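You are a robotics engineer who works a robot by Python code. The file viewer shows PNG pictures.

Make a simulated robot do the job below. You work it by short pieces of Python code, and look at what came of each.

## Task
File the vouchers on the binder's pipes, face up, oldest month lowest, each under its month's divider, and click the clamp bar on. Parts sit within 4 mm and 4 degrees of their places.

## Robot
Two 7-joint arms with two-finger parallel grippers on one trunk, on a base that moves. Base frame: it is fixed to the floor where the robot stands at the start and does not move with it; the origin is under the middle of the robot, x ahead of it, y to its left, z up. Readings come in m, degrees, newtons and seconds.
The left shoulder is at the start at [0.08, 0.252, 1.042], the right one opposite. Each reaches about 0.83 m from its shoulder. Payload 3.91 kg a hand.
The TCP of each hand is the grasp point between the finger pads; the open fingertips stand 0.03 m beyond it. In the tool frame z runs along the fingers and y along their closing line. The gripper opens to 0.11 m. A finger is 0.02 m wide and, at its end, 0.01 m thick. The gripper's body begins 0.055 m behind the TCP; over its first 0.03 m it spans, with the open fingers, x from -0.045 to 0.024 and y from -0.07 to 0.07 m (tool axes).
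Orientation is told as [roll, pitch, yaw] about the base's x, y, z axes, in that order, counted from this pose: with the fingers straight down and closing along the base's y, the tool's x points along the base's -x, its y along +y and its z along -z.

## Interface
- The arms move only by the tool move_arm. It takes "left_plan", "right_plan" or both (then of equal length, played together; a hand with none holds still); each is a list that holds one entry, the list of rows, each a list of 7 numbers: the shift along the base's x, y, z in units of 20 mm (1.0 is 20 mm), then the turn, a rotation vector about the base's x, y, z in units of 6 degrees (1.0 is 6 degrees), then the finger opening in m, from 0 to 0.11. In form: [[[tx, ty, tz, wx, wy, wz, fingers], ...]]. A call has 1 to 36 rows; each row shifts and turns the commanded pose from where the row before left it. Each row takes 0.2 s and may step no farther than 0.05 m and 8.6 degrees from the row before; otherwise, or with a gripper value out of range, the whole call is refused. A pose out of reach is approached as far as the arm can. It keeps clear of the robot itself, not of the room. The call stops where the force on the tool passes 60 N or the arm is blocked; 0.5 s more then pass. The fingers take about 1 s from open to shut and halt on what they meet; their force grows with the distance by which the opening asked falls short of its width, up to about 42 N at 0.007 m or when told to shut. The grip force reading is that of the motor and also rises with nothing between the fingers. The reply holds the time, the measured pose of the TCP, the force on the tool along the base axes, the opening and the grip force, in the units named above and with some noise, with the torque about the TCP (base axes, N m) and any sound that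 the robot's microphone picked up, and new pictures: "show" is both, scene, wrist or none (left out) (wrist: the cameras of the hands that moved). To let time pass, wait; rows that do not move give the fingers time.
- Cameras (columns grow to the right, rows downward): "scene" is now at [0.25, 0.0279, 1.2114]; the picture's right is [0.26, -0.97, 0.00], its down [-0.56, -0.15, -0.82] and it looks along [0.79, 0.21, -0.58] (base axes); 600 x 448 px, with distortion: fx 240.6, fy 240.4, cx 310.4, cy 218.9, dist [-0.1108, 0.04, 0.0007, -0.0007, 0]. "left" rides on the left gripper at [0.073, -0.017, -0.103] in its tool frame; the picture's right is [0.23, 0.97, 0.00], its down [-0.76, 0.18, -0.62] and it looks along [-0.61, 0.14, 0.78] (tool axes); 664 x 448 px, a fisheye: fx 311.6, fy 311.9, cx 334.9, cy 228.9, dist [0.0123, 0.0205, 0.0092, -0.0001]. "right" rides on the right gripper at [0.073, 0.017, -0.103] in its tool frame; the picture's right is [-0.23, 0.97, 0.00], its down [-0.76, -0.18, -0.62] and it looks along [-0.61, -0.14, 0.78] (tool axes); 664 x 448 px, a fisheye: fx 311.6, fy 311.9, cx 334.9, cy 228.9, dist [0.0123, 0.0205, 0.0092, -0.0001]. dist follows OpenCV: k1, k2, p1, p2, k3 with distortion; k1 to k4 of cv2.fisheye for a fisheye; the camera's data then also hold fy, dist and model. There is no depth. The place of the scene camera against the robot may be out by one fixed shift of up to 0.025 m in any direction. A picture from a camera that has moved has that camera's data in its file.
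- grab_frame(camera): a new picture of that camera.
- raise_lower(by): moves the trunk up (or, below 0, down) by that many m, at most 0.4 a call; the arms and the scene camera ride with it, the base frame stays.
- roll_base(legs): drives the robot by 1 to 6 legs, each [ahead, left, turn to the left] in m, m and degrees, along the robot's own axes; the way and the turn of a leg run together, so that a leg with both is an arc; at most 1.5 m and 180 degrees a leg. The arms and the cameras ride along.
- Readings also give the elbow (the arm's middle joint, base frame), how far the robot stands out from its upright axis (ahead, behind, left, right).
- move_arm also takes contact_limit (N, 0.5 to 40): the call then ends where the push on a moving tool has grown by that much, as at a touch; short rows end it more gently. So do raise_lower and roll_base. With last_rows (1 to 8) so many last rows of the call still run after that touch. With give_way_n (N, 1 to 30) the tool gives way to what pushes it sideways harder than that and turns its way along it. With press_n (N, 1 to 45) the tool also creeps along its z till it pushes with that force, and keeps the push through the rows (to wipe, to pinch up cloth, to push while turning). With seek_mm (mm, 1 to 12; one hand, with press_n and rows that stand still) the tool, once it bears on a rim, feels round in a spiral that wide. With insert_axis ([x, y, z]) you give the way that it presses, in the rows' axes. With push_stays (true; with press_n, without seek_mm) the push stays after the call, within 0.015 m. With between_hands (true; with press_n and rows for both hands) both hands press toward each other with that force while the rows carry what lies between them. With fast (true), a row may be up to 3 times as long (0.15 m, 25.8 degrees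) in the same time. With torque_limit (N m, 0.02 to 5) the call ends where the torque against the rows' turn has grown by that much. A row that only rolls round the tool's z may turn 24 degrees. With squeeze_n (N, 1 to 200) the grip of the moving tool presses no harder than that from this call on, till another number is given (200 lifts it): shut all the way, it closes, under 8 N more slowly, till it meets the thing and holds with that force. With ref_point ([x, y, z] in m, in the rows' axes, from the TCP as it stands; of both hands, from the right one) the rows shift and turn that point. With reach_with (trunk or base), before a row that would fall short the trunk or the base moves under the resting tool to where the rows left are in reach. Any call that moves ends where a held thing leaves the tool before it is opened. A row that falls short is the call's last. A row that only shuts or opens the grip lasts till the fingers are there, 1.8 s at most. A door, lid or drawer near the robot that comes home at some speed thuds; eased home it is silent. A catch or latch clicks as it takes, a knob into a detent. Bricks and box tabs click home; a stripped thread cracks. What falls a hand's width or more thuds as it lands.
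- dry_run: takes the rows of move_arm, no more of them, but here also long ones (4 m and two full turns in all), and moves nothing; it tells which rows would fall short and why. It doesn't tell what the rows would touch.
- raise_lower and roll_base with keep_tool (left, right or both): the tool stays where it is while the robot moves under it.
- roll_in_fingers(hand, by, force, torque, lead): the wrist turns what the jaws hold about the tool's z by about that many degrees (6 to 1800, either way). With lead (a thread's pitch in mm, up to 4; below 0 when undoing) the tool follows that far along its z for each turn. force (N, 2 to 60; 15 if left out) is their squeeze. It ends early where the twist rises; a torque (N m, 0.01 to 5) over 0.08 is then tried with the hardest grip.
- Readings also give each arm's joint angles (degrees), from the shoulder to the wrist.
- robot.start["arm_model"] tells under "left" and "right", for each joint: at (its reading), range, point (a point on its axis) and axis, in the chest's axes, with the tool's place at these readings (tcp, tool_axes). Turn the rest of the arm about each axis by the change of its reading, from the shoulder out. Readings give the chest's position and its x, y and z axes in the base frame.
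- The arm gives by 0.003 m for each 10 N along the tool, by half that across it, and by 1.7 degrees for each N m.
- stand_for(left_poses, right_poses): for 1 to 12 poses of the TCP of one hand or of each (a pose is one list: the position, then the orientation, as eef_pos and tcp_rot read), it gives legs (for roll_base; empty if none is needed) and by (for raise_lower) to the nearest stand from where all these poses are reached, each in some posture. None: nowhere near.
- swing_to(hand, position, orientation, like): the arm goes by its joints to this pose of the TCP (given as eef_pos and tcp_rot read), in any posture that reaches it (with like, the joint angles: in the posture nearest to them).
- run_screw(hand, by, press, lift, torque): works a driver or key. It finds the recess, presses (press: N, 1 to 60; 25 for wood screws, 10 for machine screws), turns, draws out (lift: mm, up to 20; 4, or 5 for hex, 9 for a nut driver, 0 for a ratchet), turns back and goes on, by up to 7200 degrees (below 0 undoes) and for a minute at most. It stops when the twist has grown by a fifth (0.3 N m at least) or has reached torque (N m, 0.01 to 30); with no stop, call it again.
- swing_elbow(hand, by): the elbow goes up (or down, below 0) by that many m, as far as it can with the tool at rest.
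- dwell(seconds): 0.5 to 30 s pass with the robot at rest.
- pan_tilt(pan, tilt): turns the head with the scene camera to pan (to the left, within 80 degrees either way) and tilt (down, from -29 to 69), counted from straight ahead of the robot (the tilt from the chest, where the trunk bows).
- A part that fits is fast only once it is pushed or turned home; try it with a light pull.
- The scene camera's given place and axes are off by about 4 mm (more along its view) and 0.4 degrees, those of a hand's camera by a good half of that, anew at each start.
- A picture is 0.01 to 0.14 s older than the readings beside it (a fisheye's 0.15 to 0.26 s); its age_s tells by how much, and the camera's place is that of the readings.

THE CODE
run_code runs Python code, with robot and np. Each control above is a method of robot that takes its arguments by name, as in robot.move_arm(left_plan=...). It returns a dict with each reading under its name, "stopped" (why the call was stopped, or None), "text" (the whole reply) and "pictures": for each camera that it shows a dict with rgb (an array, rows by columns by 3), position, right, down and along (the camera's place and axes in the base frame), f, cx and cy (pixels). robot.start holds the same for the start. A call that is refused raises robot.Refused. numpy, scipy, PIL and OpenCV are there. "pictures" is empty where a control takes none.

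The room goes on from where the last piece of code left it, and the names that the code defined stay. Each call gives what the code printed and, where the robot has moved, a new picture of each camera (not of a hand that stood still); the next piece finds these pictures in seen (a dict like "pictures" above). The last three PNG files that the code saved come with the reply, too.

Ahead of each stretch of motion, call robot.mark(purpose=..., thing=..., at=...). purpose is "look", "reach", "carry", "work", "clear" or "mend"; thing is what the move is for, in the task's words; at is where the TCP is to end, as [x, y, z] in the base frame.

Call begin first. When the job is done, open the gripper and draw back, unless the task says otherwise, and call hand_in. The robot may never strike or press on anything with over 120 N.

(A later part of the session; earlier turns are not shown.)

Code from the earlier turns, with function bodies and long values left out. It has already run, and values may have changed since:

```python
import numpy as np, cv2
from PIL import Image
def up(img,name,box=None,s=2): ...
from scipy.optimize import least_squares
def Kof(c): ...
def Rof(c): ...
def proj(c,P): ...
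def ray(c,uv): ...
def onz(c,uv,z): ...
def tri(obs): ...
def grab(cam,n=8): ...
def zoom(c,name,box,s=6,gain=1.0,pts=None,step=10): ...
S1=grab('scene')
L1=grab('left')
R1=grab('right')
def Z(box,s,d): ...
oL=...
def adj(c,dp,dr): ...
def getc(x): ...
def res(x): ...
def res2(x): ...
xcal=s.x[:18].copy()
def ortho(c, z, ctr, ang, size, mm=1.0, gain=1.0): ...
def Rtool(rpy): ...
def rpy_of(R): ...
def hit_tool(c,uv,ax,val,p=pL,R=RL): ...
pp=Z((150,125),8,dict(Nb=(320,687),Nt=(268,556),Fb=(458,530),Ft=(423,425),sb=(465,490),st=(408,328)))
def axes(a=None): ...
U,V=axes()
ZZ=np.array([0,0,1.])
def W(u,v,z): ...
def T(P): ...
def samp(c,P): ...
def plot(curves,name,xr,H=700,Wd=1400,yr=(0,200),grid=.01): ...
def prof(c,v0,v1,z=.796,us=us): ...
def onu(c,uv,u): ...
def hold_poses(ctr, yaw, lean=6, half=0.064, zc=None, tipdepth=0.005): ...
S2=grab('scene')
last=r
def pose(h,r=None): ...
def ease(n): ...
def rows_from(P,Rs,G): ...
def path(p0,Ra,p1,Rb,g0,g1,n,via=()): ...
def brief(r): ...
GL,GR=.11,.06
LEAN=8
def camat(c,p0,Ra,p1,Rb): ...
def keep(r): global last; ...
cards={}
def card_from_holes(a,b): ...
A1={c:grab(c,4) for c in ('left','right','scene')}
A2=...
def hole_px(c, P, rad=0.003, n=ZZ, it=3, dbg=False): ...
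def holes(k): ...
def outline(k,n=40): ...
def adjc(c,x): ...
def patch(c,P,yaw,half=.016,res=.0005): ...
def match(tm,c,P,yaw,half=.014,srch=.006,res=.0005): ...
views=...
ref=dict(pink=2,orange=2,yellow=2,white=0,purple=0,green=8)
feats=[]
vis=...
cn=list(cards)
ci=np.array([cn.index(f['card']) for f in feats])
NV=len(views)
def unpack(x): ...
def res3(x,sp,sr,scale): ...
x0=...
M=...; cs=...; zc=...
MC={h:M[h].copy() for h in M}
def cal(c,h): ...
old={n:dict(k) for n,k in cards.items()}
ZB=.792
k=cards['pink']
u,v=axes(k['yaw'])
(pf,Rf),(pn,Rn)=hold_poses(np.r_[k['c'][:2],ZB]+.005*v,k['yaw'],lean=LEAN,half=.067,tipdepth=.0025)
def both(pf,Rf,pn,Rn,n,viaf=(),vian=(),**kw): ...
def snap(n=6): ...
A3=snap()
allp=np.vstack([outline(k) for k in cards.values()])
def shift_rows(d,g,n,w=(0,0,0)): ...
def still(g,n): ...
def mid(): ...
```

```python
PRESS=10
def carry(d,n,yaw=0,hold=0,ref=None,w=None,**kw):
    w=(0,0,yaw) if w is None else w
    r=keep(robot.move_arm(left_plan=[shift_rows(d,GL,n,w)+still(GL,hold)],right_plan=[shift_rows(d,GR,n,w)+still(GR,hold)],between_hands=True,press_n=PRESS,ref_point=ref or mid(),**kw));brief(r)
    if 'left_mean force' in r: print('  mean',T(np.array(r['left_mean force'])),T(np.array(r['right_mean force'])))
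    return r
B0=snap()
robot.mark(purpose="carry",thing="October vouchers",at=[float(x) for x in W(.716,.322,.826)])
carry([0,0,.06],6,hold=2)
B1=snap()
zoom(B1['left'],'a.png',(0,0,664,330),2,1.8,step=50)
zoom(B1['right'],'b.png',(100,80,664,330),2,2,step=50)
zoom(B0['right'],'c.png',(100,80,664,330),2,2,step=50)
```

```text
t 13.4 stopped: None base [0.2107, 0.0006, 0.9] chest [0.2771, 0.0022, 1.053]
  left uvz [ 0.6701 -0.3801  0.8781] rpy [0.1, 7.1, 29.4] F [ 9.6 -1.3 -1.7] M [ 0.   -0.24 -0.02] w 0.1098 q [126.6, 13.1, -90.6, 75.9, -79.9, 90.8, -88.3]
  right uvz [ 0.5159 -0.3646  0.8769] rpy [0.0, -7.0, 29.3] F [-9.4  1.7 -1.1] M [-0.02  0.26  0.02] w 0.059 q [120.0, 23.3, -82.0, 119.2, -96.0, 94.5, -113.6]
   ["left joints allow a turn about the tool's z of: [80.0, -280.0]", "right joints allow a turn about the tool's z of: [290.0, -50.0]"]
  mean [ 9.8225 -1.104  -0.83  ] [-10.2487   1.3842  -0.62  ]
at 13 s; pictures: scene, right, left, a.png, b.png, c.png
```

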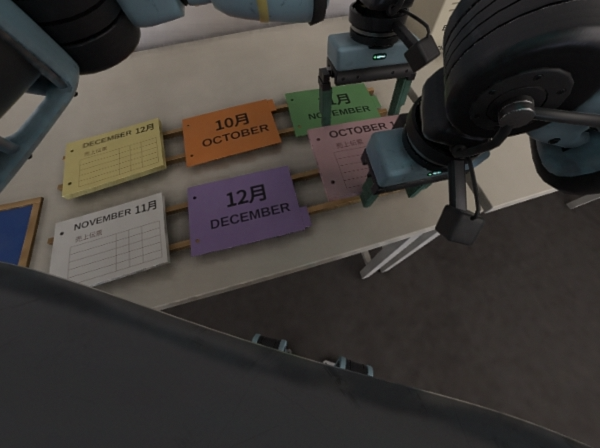

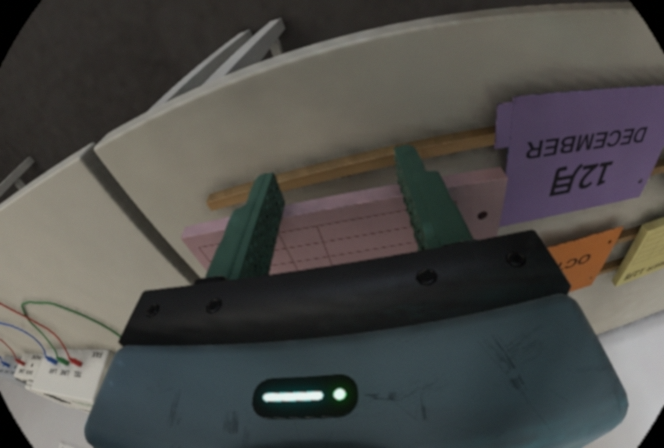

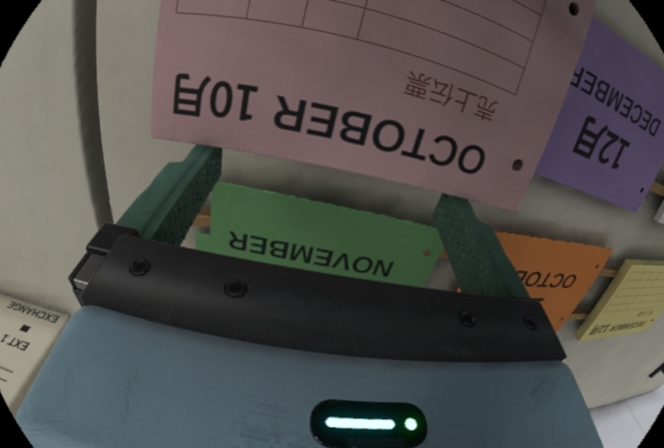

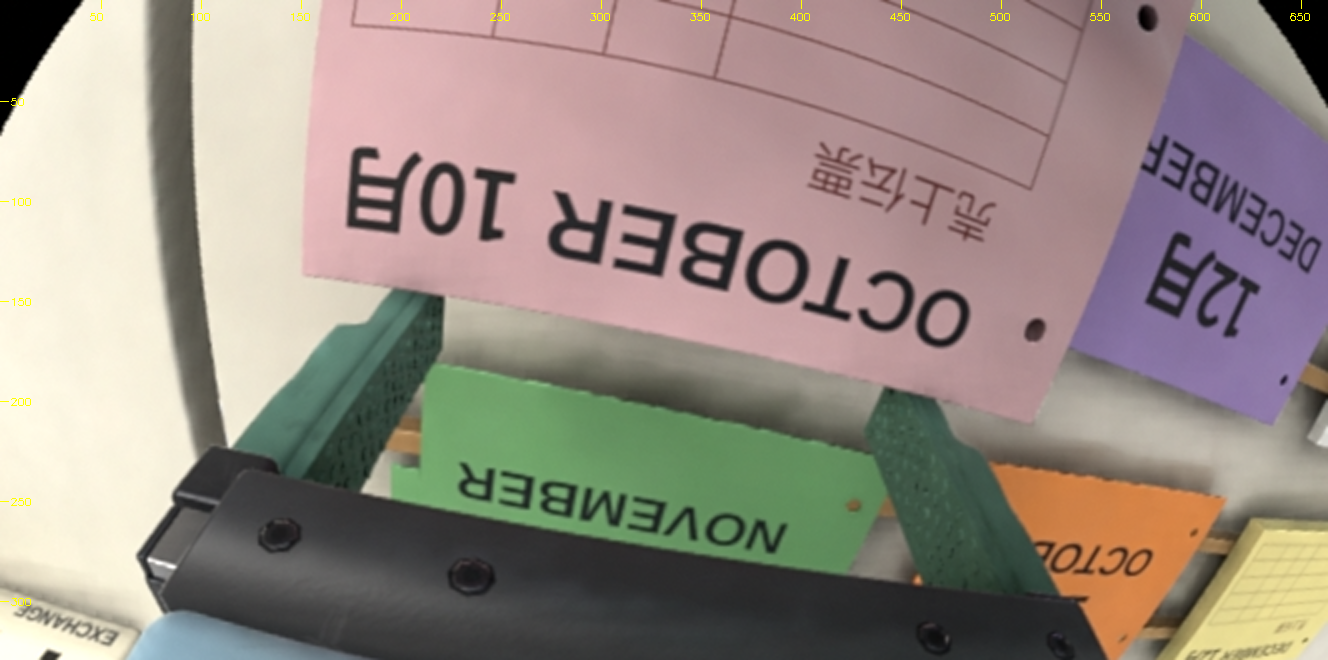

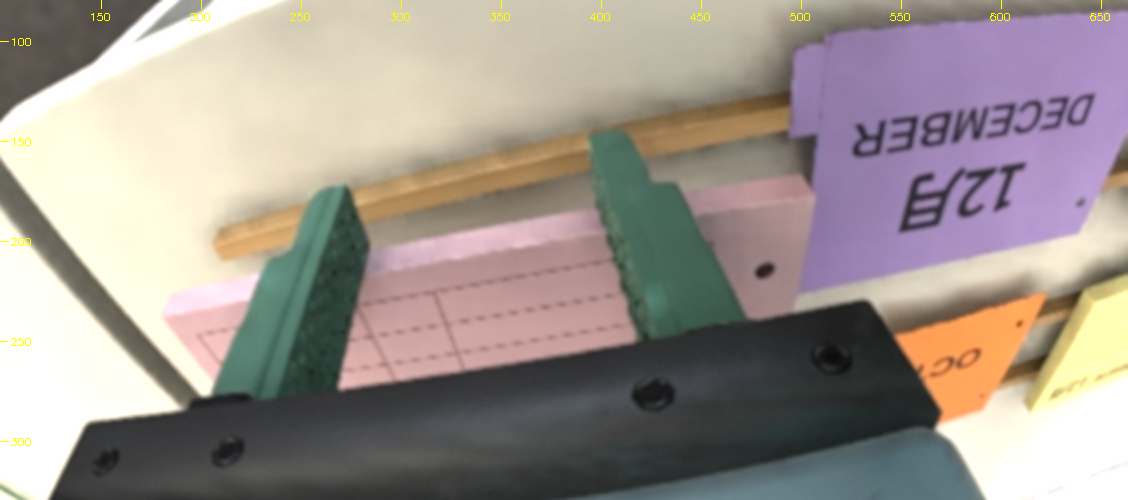

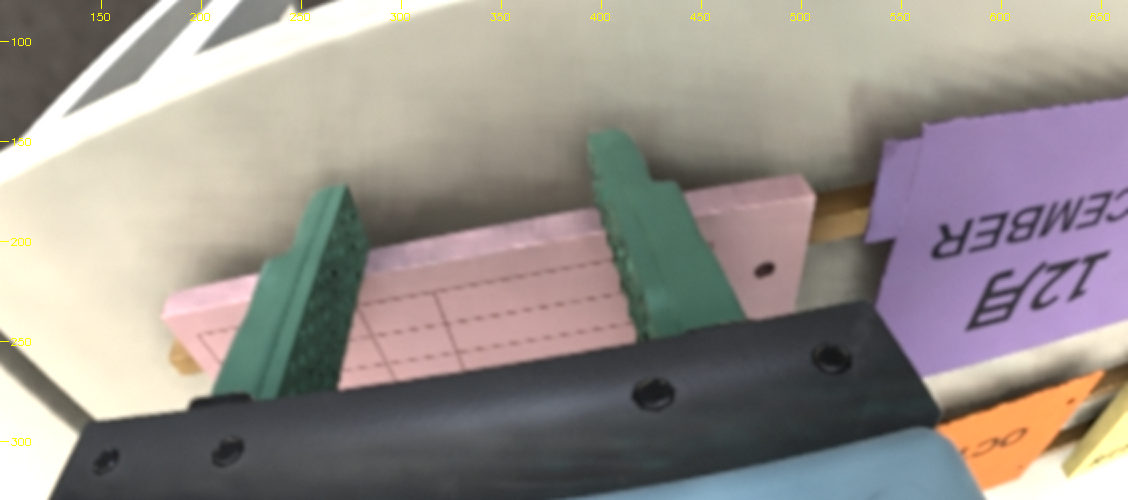

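```python
def basepose(r=None):
    r=r or last;ax=np.array(r['chest axes']);hd=np.arctan2(-ax[1,0],ax[1,1]);c=np.array(r['chest position'])[:2]
    return c-.0627*np.array([np.cos(hd),np.sin(hd)]),np.degrees(hd)
def rot2(a): a=np.radians(a);return np.array([[np.cos(a),-np.sin(a)],[np.sin(a),np.cos(a)]])
def leg_to(b1,h1):
    b0,h0=basepose();d=rot2(-h0)@(np.array(b1)-b0);th=h1-h0
    d=rot2(-th/2)@d
    return [float(d[0]),float(d[1]),float(th)]
def leg_carry(c_now,c_goal,dyaw):
    b0,h0=basepose();b1=np.array(c_goal)[:2]-rot2(dyaw)@(np.array(c_now)[:2]-b0)
    print('base goal (u,v)',T(np.r_[b1,0])[:2],'heading',h0+dyaw);return leg_to(b1,h0+dyaw)
S1c=cs[6]
print(T(onz(S1c,[pp['Nb'],pp['Fb']],.788)),T(onz(cs[0],[oL['pipeNb'],oL['pipeFb']],.788)))
leg=leg_carry(W(.593,-.3735,0),W(.638,.275,0),2.9);print(leg)
keep(robot.roll_base(legs=[leg]));brief(last);print(T(np.r_[basepose()[0],0]),basepose()[1])
B2=snap(8)
zoom(B2['left'],'a.png',(464,0,664,260),5,1.8)
zoom(B2['right'],'b.png',(440,90,664,290),5,2)
zoom(B2['scene'],'c.png',(230,90,400,250),6,1.6)
```

```text
[[0.5943 0.4003 0.788 ]
 [0.6837 0.4092 0.788 ]] [[0.5994 0.4014 0.788 ]
 [0.6794 0.4027 0.788 ]]
base goal (u,v) [0.2145 0.5143] heading 3.604773021489273
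[-0.28611785908069143, 0.5592777387615173, 2.9]
t 18.6 stopped: None base [-0.0973, 0.5392, 4.4] chest [-0.0346, 0.5474, 1.0523]
  left uvz [0.7113 0.2762 0.8773] rpy [0.0, 7.1, 33.2] F [10.3 -1.1 -0.6] M [ 0.02 -0.29  0.  ] w 0.1098 q [126.6, 13.1, -90.6, 75.9, -79.9, 90.8, -88.3]
  right uvz [0.5575 0.2825 0.8778] rpy [0.0, -6.9, 33.3] F [-9.6  1.2 -1.1] M [-0.05  0.27  0.07] w 0.059 q [120.0, 23.3, -82.1, 119.2, -96.0, 94.5, -113.8]
[0.2069 0.5109 0.    ] 4.41628344295855
at 19 s; pictures: scene, right, left, a.png, b.png, c.png
```

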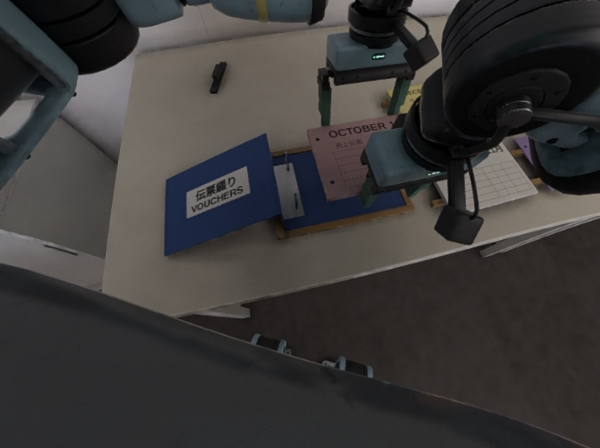

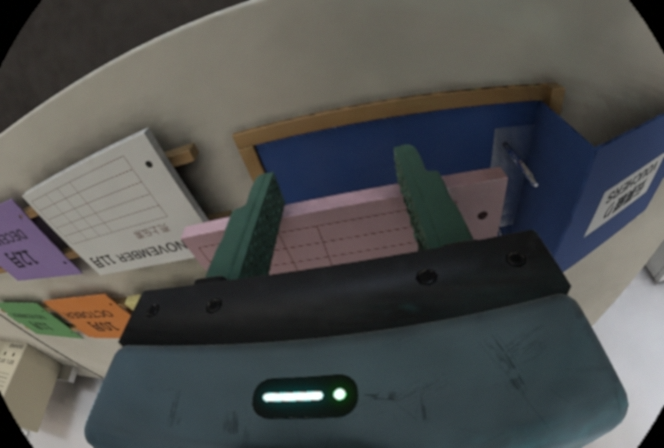

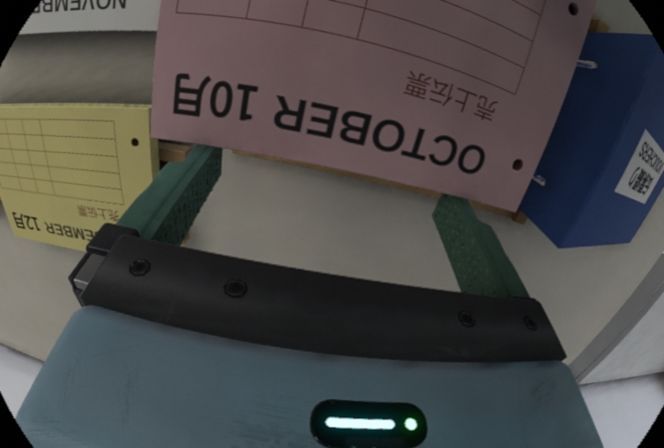

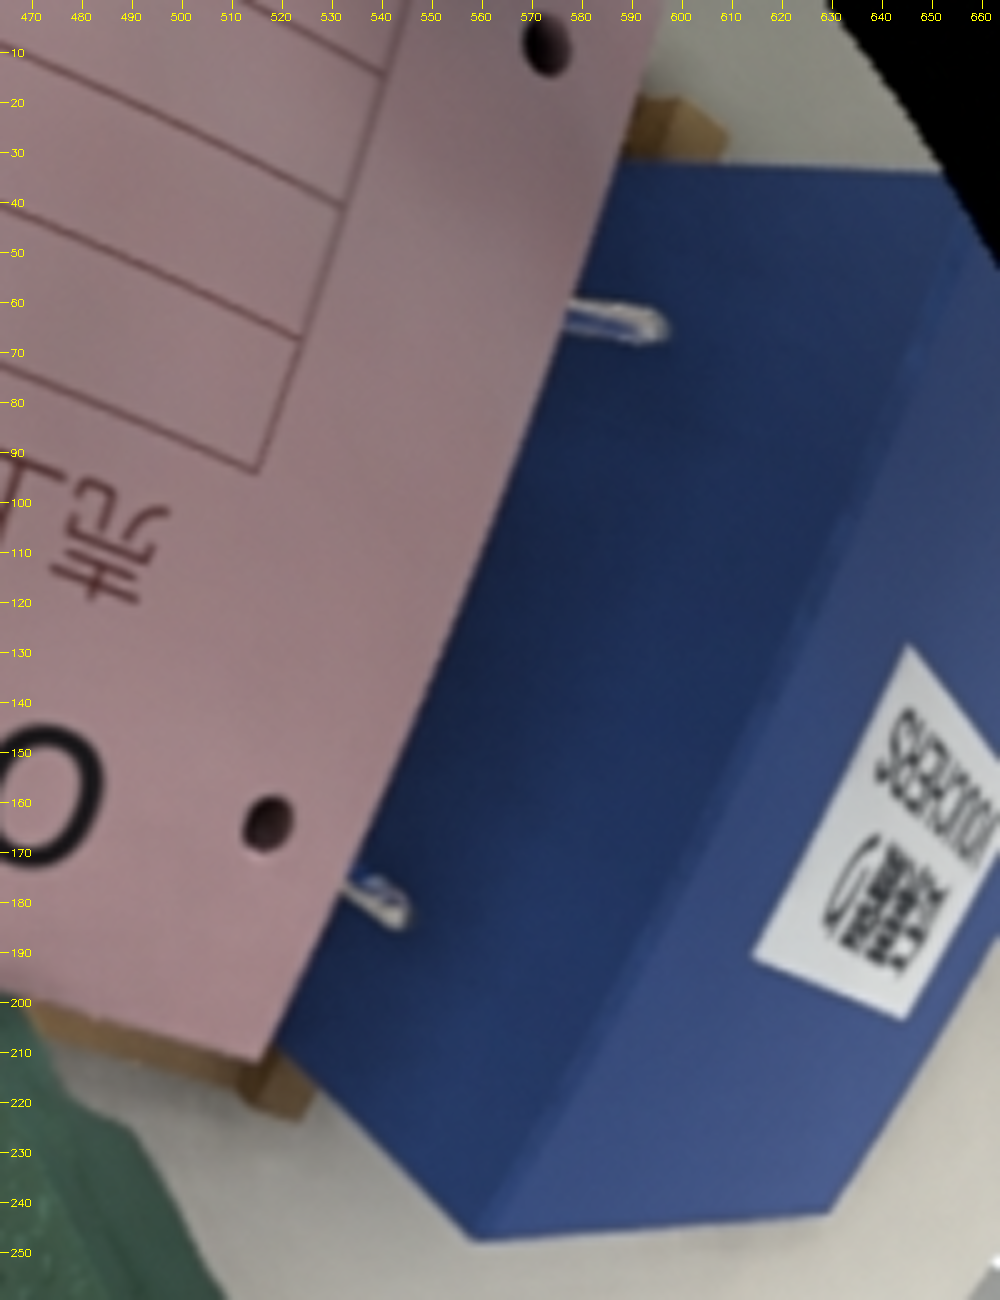

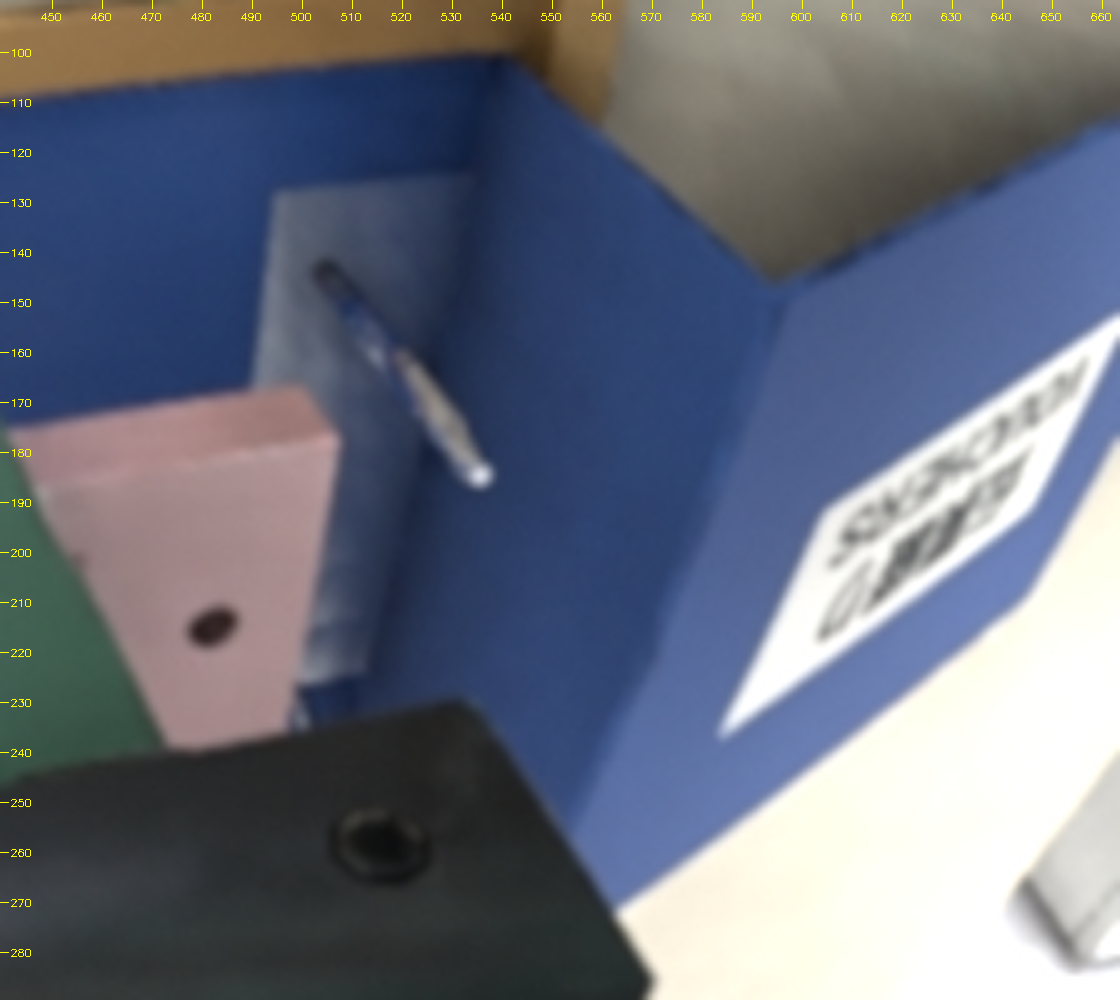

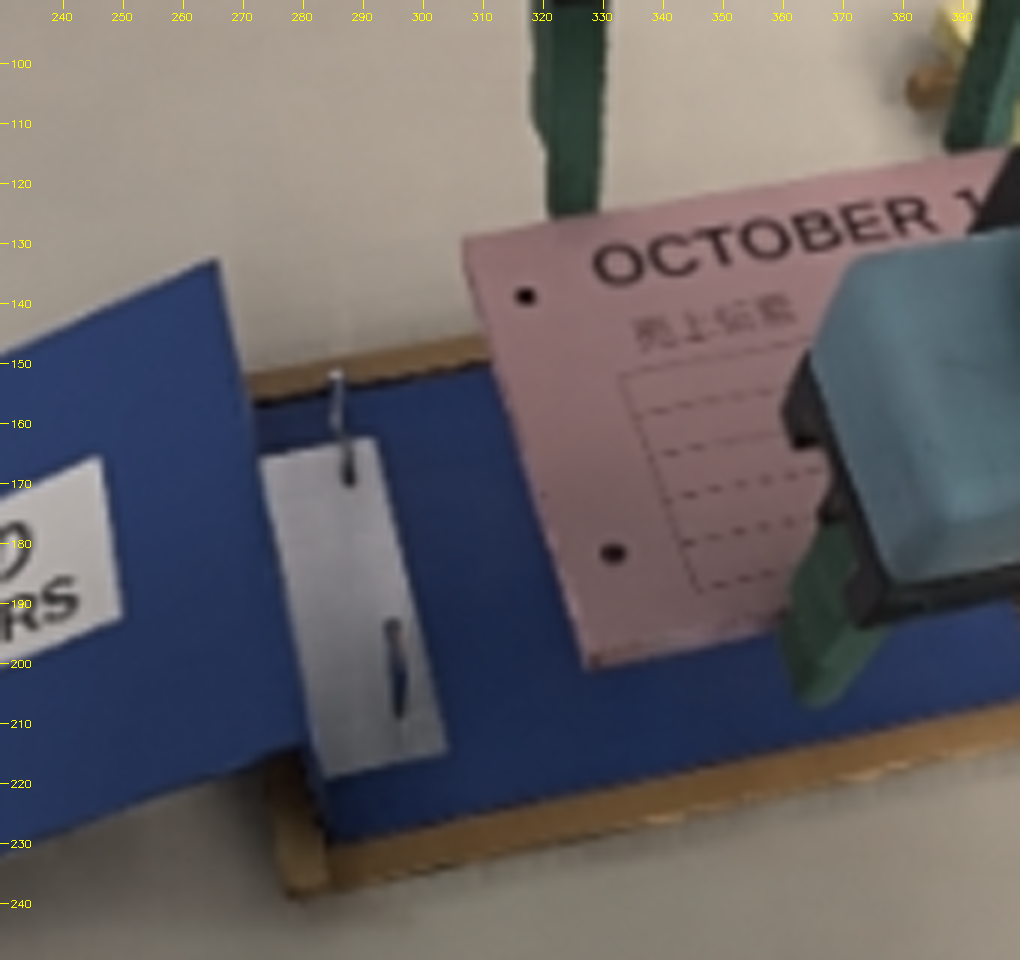

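```python
def tiles(items,name,half=14,s=14,cols=3):
    ims=[]
    for it in items:
        c,uv,gain=it[:3];pts=it[3] if len(it)>3 else None
        x,y=int(round(uv[0])),int(round(uv[1]));x=min(max(x,half),c['rgb'].shape[1]-half);y=min(max(y,half),c['rgb'].shape[0]-half)
        zoom(c,'/tmp/t.bmp',(x-half,y-half,x+half,y+half),s,gain,pts=pts,step=5);ims.append(np.array(Image.open('/tmp/t.bmp')))
    while len(ims)%cols: ims.append(0*ims[0])
    Image.fromarray(np.vstack([np.hstack(ims[i:i+cols]) for i in range(0,len(ims),cols)])).save(name)
bl=Z((464,0),5,dict(hN=(546,44),hF=(268,824),tN=(657,329),tF=(401,918),cFL=(260,1063),spF=(474,1242),labA=(907,642),labB=(750,959),labC=(904,1021),cvF=(829,1215)))
br=Z((440,90),5,dict(hN=(212,627),tN=(480,476),bN=(326,272),cNL=(340,437),plN=(274,191),spN=(777,284),labA=(822,510),labB=(719,740),labC=(1033,510),cvF=(1027,598)))
bs=Z((230,90),6,dict(hN=(612,553),hF=(525,296),tN=(393,623),tF=(336,374),bN=(400,711),bF=(349,482),cFL=(461,238),cNL=(585,655),plN=(449,751),plF=(374,437),spF=(218,259),spN=(302,743),labB=(100,456),labA=(123,616)))
def local_ba(A,obs,same_z=(),dist=(),vert=(),fixed={},verbose=True,sig=None):
    hs=list(obs);c0={h:cal(A[h],h) for h in hs}
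    nms=sorted({k for h in hs for k in obs[h]})
    P0=[]
    for k in nms:
        o=[(c0[h],obs[h][k]) for h in hs if k in obs[h]]
        P0.append(tri(o)[0] if len(o)>1 else onz(o[0][0],o[0][1],.79)[0])
    def un(x): return {h:adj(c0[h],x[6*i:6*i+3],x[6*i+3:6*i+6]) for i,h in enumerate(hs)},dict(zip(nms,x[6*len(hs):].reshape(-1,3)))
    def f(x):
        C,P=un(x);r=[]
        for h in hs:
            for k in obs[h]: r+=list((proj(C[h],P[k])[0]-obs[h][k])/(sig or {}).get(k,.5))
        r+=list(x[:6*len(hs)]/np.tile([.0012]*3+[.003]*3,len(hs)))
        for a,b in same_z: r.append((P[a][2]-P[b][2])/.0001)
        for a,b,d in dist: r.append((np.linalg.norm((P[a]-P[b])[:2])-d)/.00005)
        for a,b in vert: r+=list((P[a]-P[b])[:2]/.00005)
        return np.array(r)
    s=least_squares(f,np.r_[np.zeros(6*len(hs)),np.ravel(P0)],x_scale=.001,loss='soft_l1');C,P=un(s.x)
    if verbose:
        print('cost',s.cost,s.x[:6*len(hs)].reshape(-1,6))
        for k in nms: print(k,T(P[k]),{h[0]:np.round(proj(C[h],P[k])[0]-obs[h][k],1).tolist() for h in hs if k in obs[h]})
    return C,P
SG=dict(hN=.2,hF=.2,tN=.3,tF=.3)
C2,P2=local_ba(B2,dict(left=bl,right=br,scene=bs),same_z=[('bN','bF'),('bN','plN'),('plN','plF'),('spN','spF'),('labA','labB')],dist=[('hN','hF',.08),('tN','tF',.08)],vert=[('tN','bN'),('tF','bF')],sig=SG)
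def ring(P,r,n=24): a=np.linspace(0,2*np.pi,n,endpoint=False)[:,None];return P+r*(np.cos(a)*U+np.sin(a)*V)
def pipepts(t): return np.vstack([t[None],ring(t,.0012,12),ring(t-.004*ZZ,.0025),ring(t-.012*ZZ,.0025),ring(t-.02*ZZ,.0025)])
tiles([(B2[h],o[k],g,proj(C2[h],pipepts(P2[k]))) for h,o,k,g in [('left',bl,'tN',2),('left',bl,'tF',2),('right',br,'tN',1.8),('scene',bs,'tN',2),('scene',bs,'tF',2)]],'a.png')
tiles([(B2[h],o[k],g,proj(C2[h],np.vstack([P2[k][None],ring(P2[k],.003)]))) for h,o,k,g in [('left',bl,'hN',2),('left',bl,'hF',2),('right',br,'hN',1.8),('scene',bs,'hN',2),('scene',bs,'hF',2)]],'b.png')
```

```text
cost 13.45183880445674 [[ 0.0003 -0.0004 -0.0005  0.0014 -0.001   0.0006]
 [-0.0003  0.0005  0.0017  0.0001  0.0009  0.0006]
 [ 0.     -0.     -0.0006 -0.      0.0009 -0.0022]]
bF [0.6806 0.4054 0.7834] {'s': [0.4, -0.1]}
bN [0.6006 0.4056 0.7834] {'r': [-0.4, 0.1], 's': [0.5, -0.0]}
cFL [0.6952 0.3676 0.8629] {'l': [-0.0, -0.2], 's': [-0.3, -0.6]}
cNL [0.5683 0.3663 0.8599] {'r': [0.0, -0.1], 's': [0.1, -0.5]}
cvF [0.7143 0.6311 0.7841] {'l': [-0.2, -0.1], 'r': [0.2, 0.1]}
hF [0.6716 0.3556 0.8619] {'l': [-0.0, 0.1], 's': [-0.0, 0.0]}
hN [0.5916 0.3542 0.8611] {'l': [-0.0, -0.1], 'r': [-0.0, 0.0], 's': [-0.2, 0.1]}
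labA [0.6149 0.4709 0.8376] {'l': [-0.2, -0.1], 'r': [0.3, 0.2], 's': [0.1, 0.1]}
labB [0.6656 0.4715 0.8376] {'l': [0.1, 0.0], 'r': [-0.2, -0.3], 's': [-0.1, -0.3]}
labC [0.6654 0.5864 0.7997] {'l': [0.1, 0.1], 'r': [-0.1, -0.1]}
plF [0.6954 0.3955 0.7834] {'s': [-0.0, 0.0]}
plN [0.5852 0.3953 0.7834] {'r': [0.1, 0.1], 's': [0.2, 0.2]}
spF [0.7155 0.4326 0.8486] {'l': [-0.3, -0.2], 's': [-1.0, 0.1]}
spN [0.5646 0.4323 0.8485] {'r': [0.3, 0.3], 's': [0.7, 0.4]}
tF [0.6806 0.4054 0.8331] {'l': [0.2, -0.1], 's': [0.2, 0.2]}
tN [0.6006 0.4056 0.834 ] {'l': [0.0, 1.2], 'r': [-0.0, -0.2], 's': [0.1, -0.4]}
at 19 s; pictures: a.png, b.png
```

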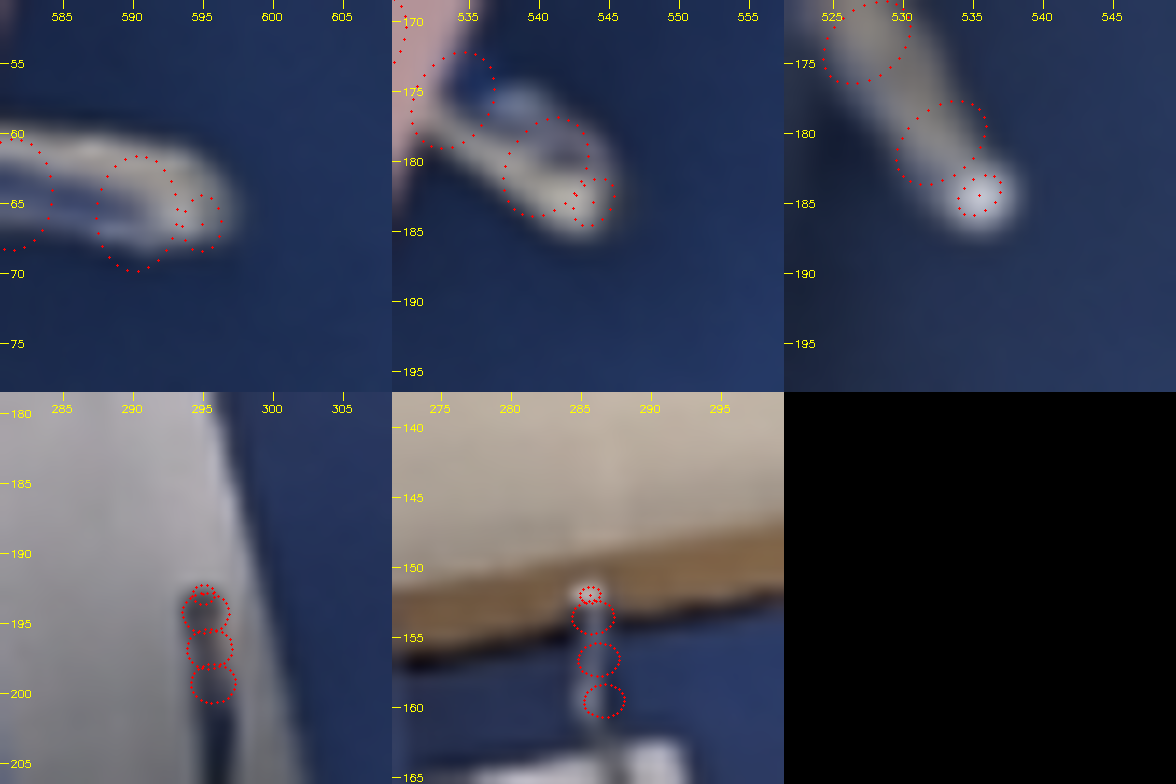

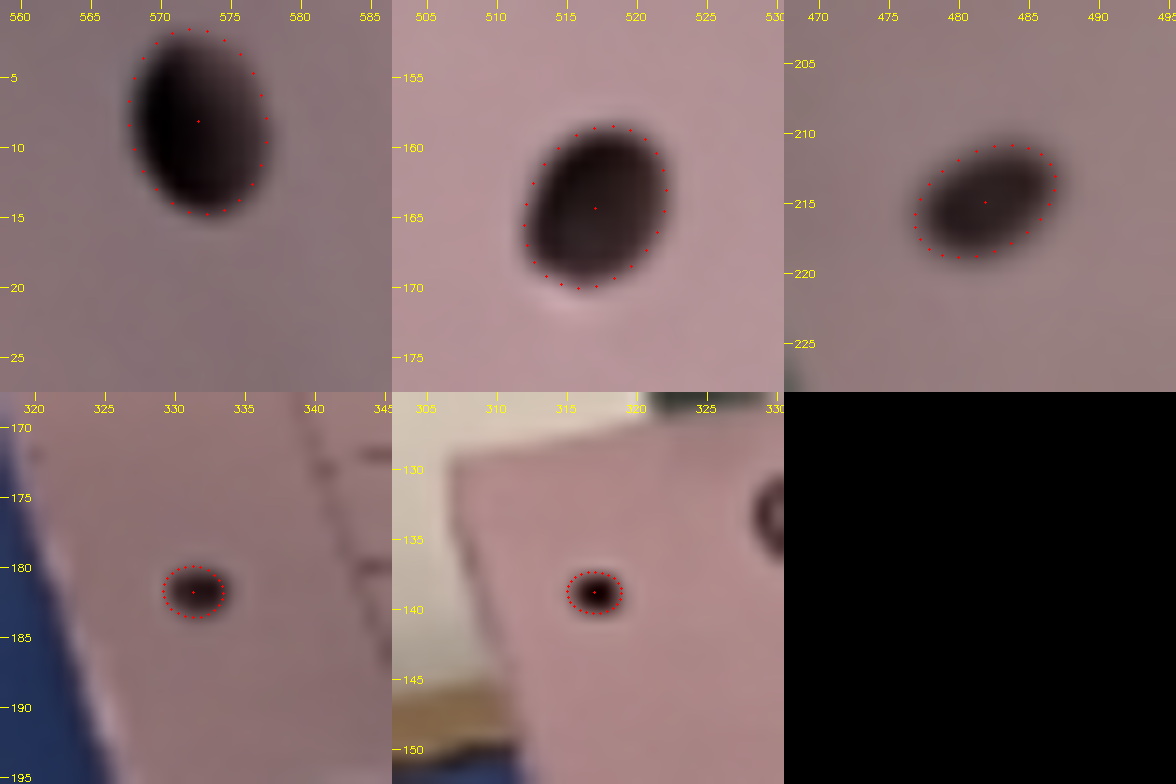

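```python
bl['tN']=np.array([594.5,65.3]);bl['tF']=np.array([543.2,182.6]);br['tN']=np.array([535.4,184.4]);bs['tN']=np.array([294.8,193.4]);bs['tF']=np.array([285.5,151.9])
SZ=[('bN','bF'),('bN','plN'),('plN','plF'),('spN','spF'),('labA','labB'),('tN','tF'),('hN','hF')]
C2,P2=local_ba(B2,dict(left=bl,right=br,scene=bs),same_z=SZ,dist=[('hN','hF',.08),('tN','tF',.08)],vert=[('tN','bN'),('tF','bF')],sig=dict(SG,cFL=1,cNL=1,spN=1,spF=1))
def align(hN,hF,tN,tF):
    ang=lambda d:np.degrees(np.arctan2(d[1],d[0]))
    dy=ang(tF-tN)-ang(hF-hN);m=(pose('left')[0]+pose('right')[0])/2
    d=(tN+tF)[:2]/2-(m[:2]+rot2(dy)@((hN+hF)/2-m)[:2])
    print('hole errors mm (u,v,z)',T(hN-tN)*1000,T(hF-tF)*1000,'dyaw',dy,'shift',T(np.r_[d,0])*1000);return d,dy
d,dy=align(P2['hN'],P2['hF'],P2['tN'],P2['tF'])
dz=P2['tN'][2]+.009+.005-P2['hN'][2]
carry(np.r_[d,dz],6,yaw=dy,hold=2)
B3=snap(8)
zoom(B3['left'],'a.png',(440,0,664,260),4,1.8)
zoom(B3['right'],'b.png',(400,90,664,290),4,2)
zoom(B3['scene'],'c.png',(160,100,380,270),5,1.6)
```

```text
cost 13.601533429319772 [[ 0.     -0.0005 -0.0004  0.0005 -0.0009  0.001 ]
 [-0.0003  0.0003  0.0022  0.0005  0.0016 -0.0003]
 [ 0.0002  0.0002 -0.0009 -0.0005  0.0008 -0.0015]]
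bF [0.6804 0.405  0.7835] {'s': [0.7, -0.2]}
bN [0.6004 0.4059 0.7835] {'r': [-0.1, -0.1], 's': [0.4, 0.1]}
cFL [0.6951 0.3679 0.863 ] {'l': [-0.1, -0.2], 's': [-0.4, -0.7]}
cNL [0.5683 0.3665 0.8601] {'r': [0.0, -0.2], 's': [0.1, -0.6]}
cvF [0.7145 0.6322 0.7839] {'l': [-0.2, -0.1], 'r': [0.2, 0.1]}
hF [0.6715 0.3561 0.8615] {'l': [-0.1, -0.0], 's': [-0.3, 0.2]}
hN [0.5916 0.3542 0.8614] {'l': [0.0, -0.1], 'r': [0.0, 0.1], 's': [-0.1, -0.0]}
labA [0.6148 0.471  0.8378] {'l': [-0.2, -0.1], 'r': [0.2, 0.2], 's': [0.0, 0.1]}
labB [0.6654 0.4717 0.8378] {'l': [0.1, -0.0], 'r': [-0.3, -0.2], 's': [-0.3, -0.3]}
labC [0.6654 0.5872 0.7997] {'l': [0.1, 0.1], 'r': [-0.1, -0.1]}
plF [0.6951 0.3956 0.7835] {'s': [0.0, 0.0]}
plN [0.585  0.3954 0.7835] {'r': [0.1, 0.1], 's': [0.3, 0.2]}
spF [0.7153 0.4325 0.8488] {'l': [-0.4, -0.3], 's': [-1.0, -0.1]}
spN [0.5645 0.4324 0.8488] {'r': [0.3, 0.4], 's': [0.7, 0.5]}
tF [0.6804 0.405  0.8335] {'l': [0.4, 0.0], 's': [0.5, -0.0]}
tN [0.6004 0.4059 0.8336] {'l': [-0.0, 1.0], 'r': [-0.0, -0.8], 's': [0.2, -0.1]}
hole errors mm (u,v,z) [ -8.8324 -51.6775  27.8658] [ -8.8532 -48.8191  27.9322] dyaw -2.0473019453884618 shift [ 6.1305 50.1961  0.    ]
t 20.7 stopped: None base [-0.0972, 0.539, 4.4] chest [-0.0333, 0.5468, 1.0527]
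  left uvz [0.7161 0.323  0.8643] rpy [0.1, 7.0, 31.2] F [10.5 -0.4 -0.9] M [ 0.09 -0.26  0.04] w 0.1098 q [125.4, 21.5, -90.9, 85.9, -81.1, 89.9, -88.8]
  right uvz [0.5632 0.3342 0.8646] rpy [0.2, -7.3, 31.4] F [-9.9  0.3 -1. ] M [-0.08  0.27 -0.03] w 0.059 q [118.9, 14.5, -83.9, 116.5, -98.7, 94.3, -105.9]
   ["left joints allow a turn about the tool's z of: [80.0, -280.0]", "right joints allow a turn about the tool's z of: [280.0, -60.0]"]
  mean [10.3412 -0.6743 -0.81  ] [-10.481    1.0341  -1.37  ]
at 21 s; pictures: scene, right, left, a.png, b.png, c.png
```

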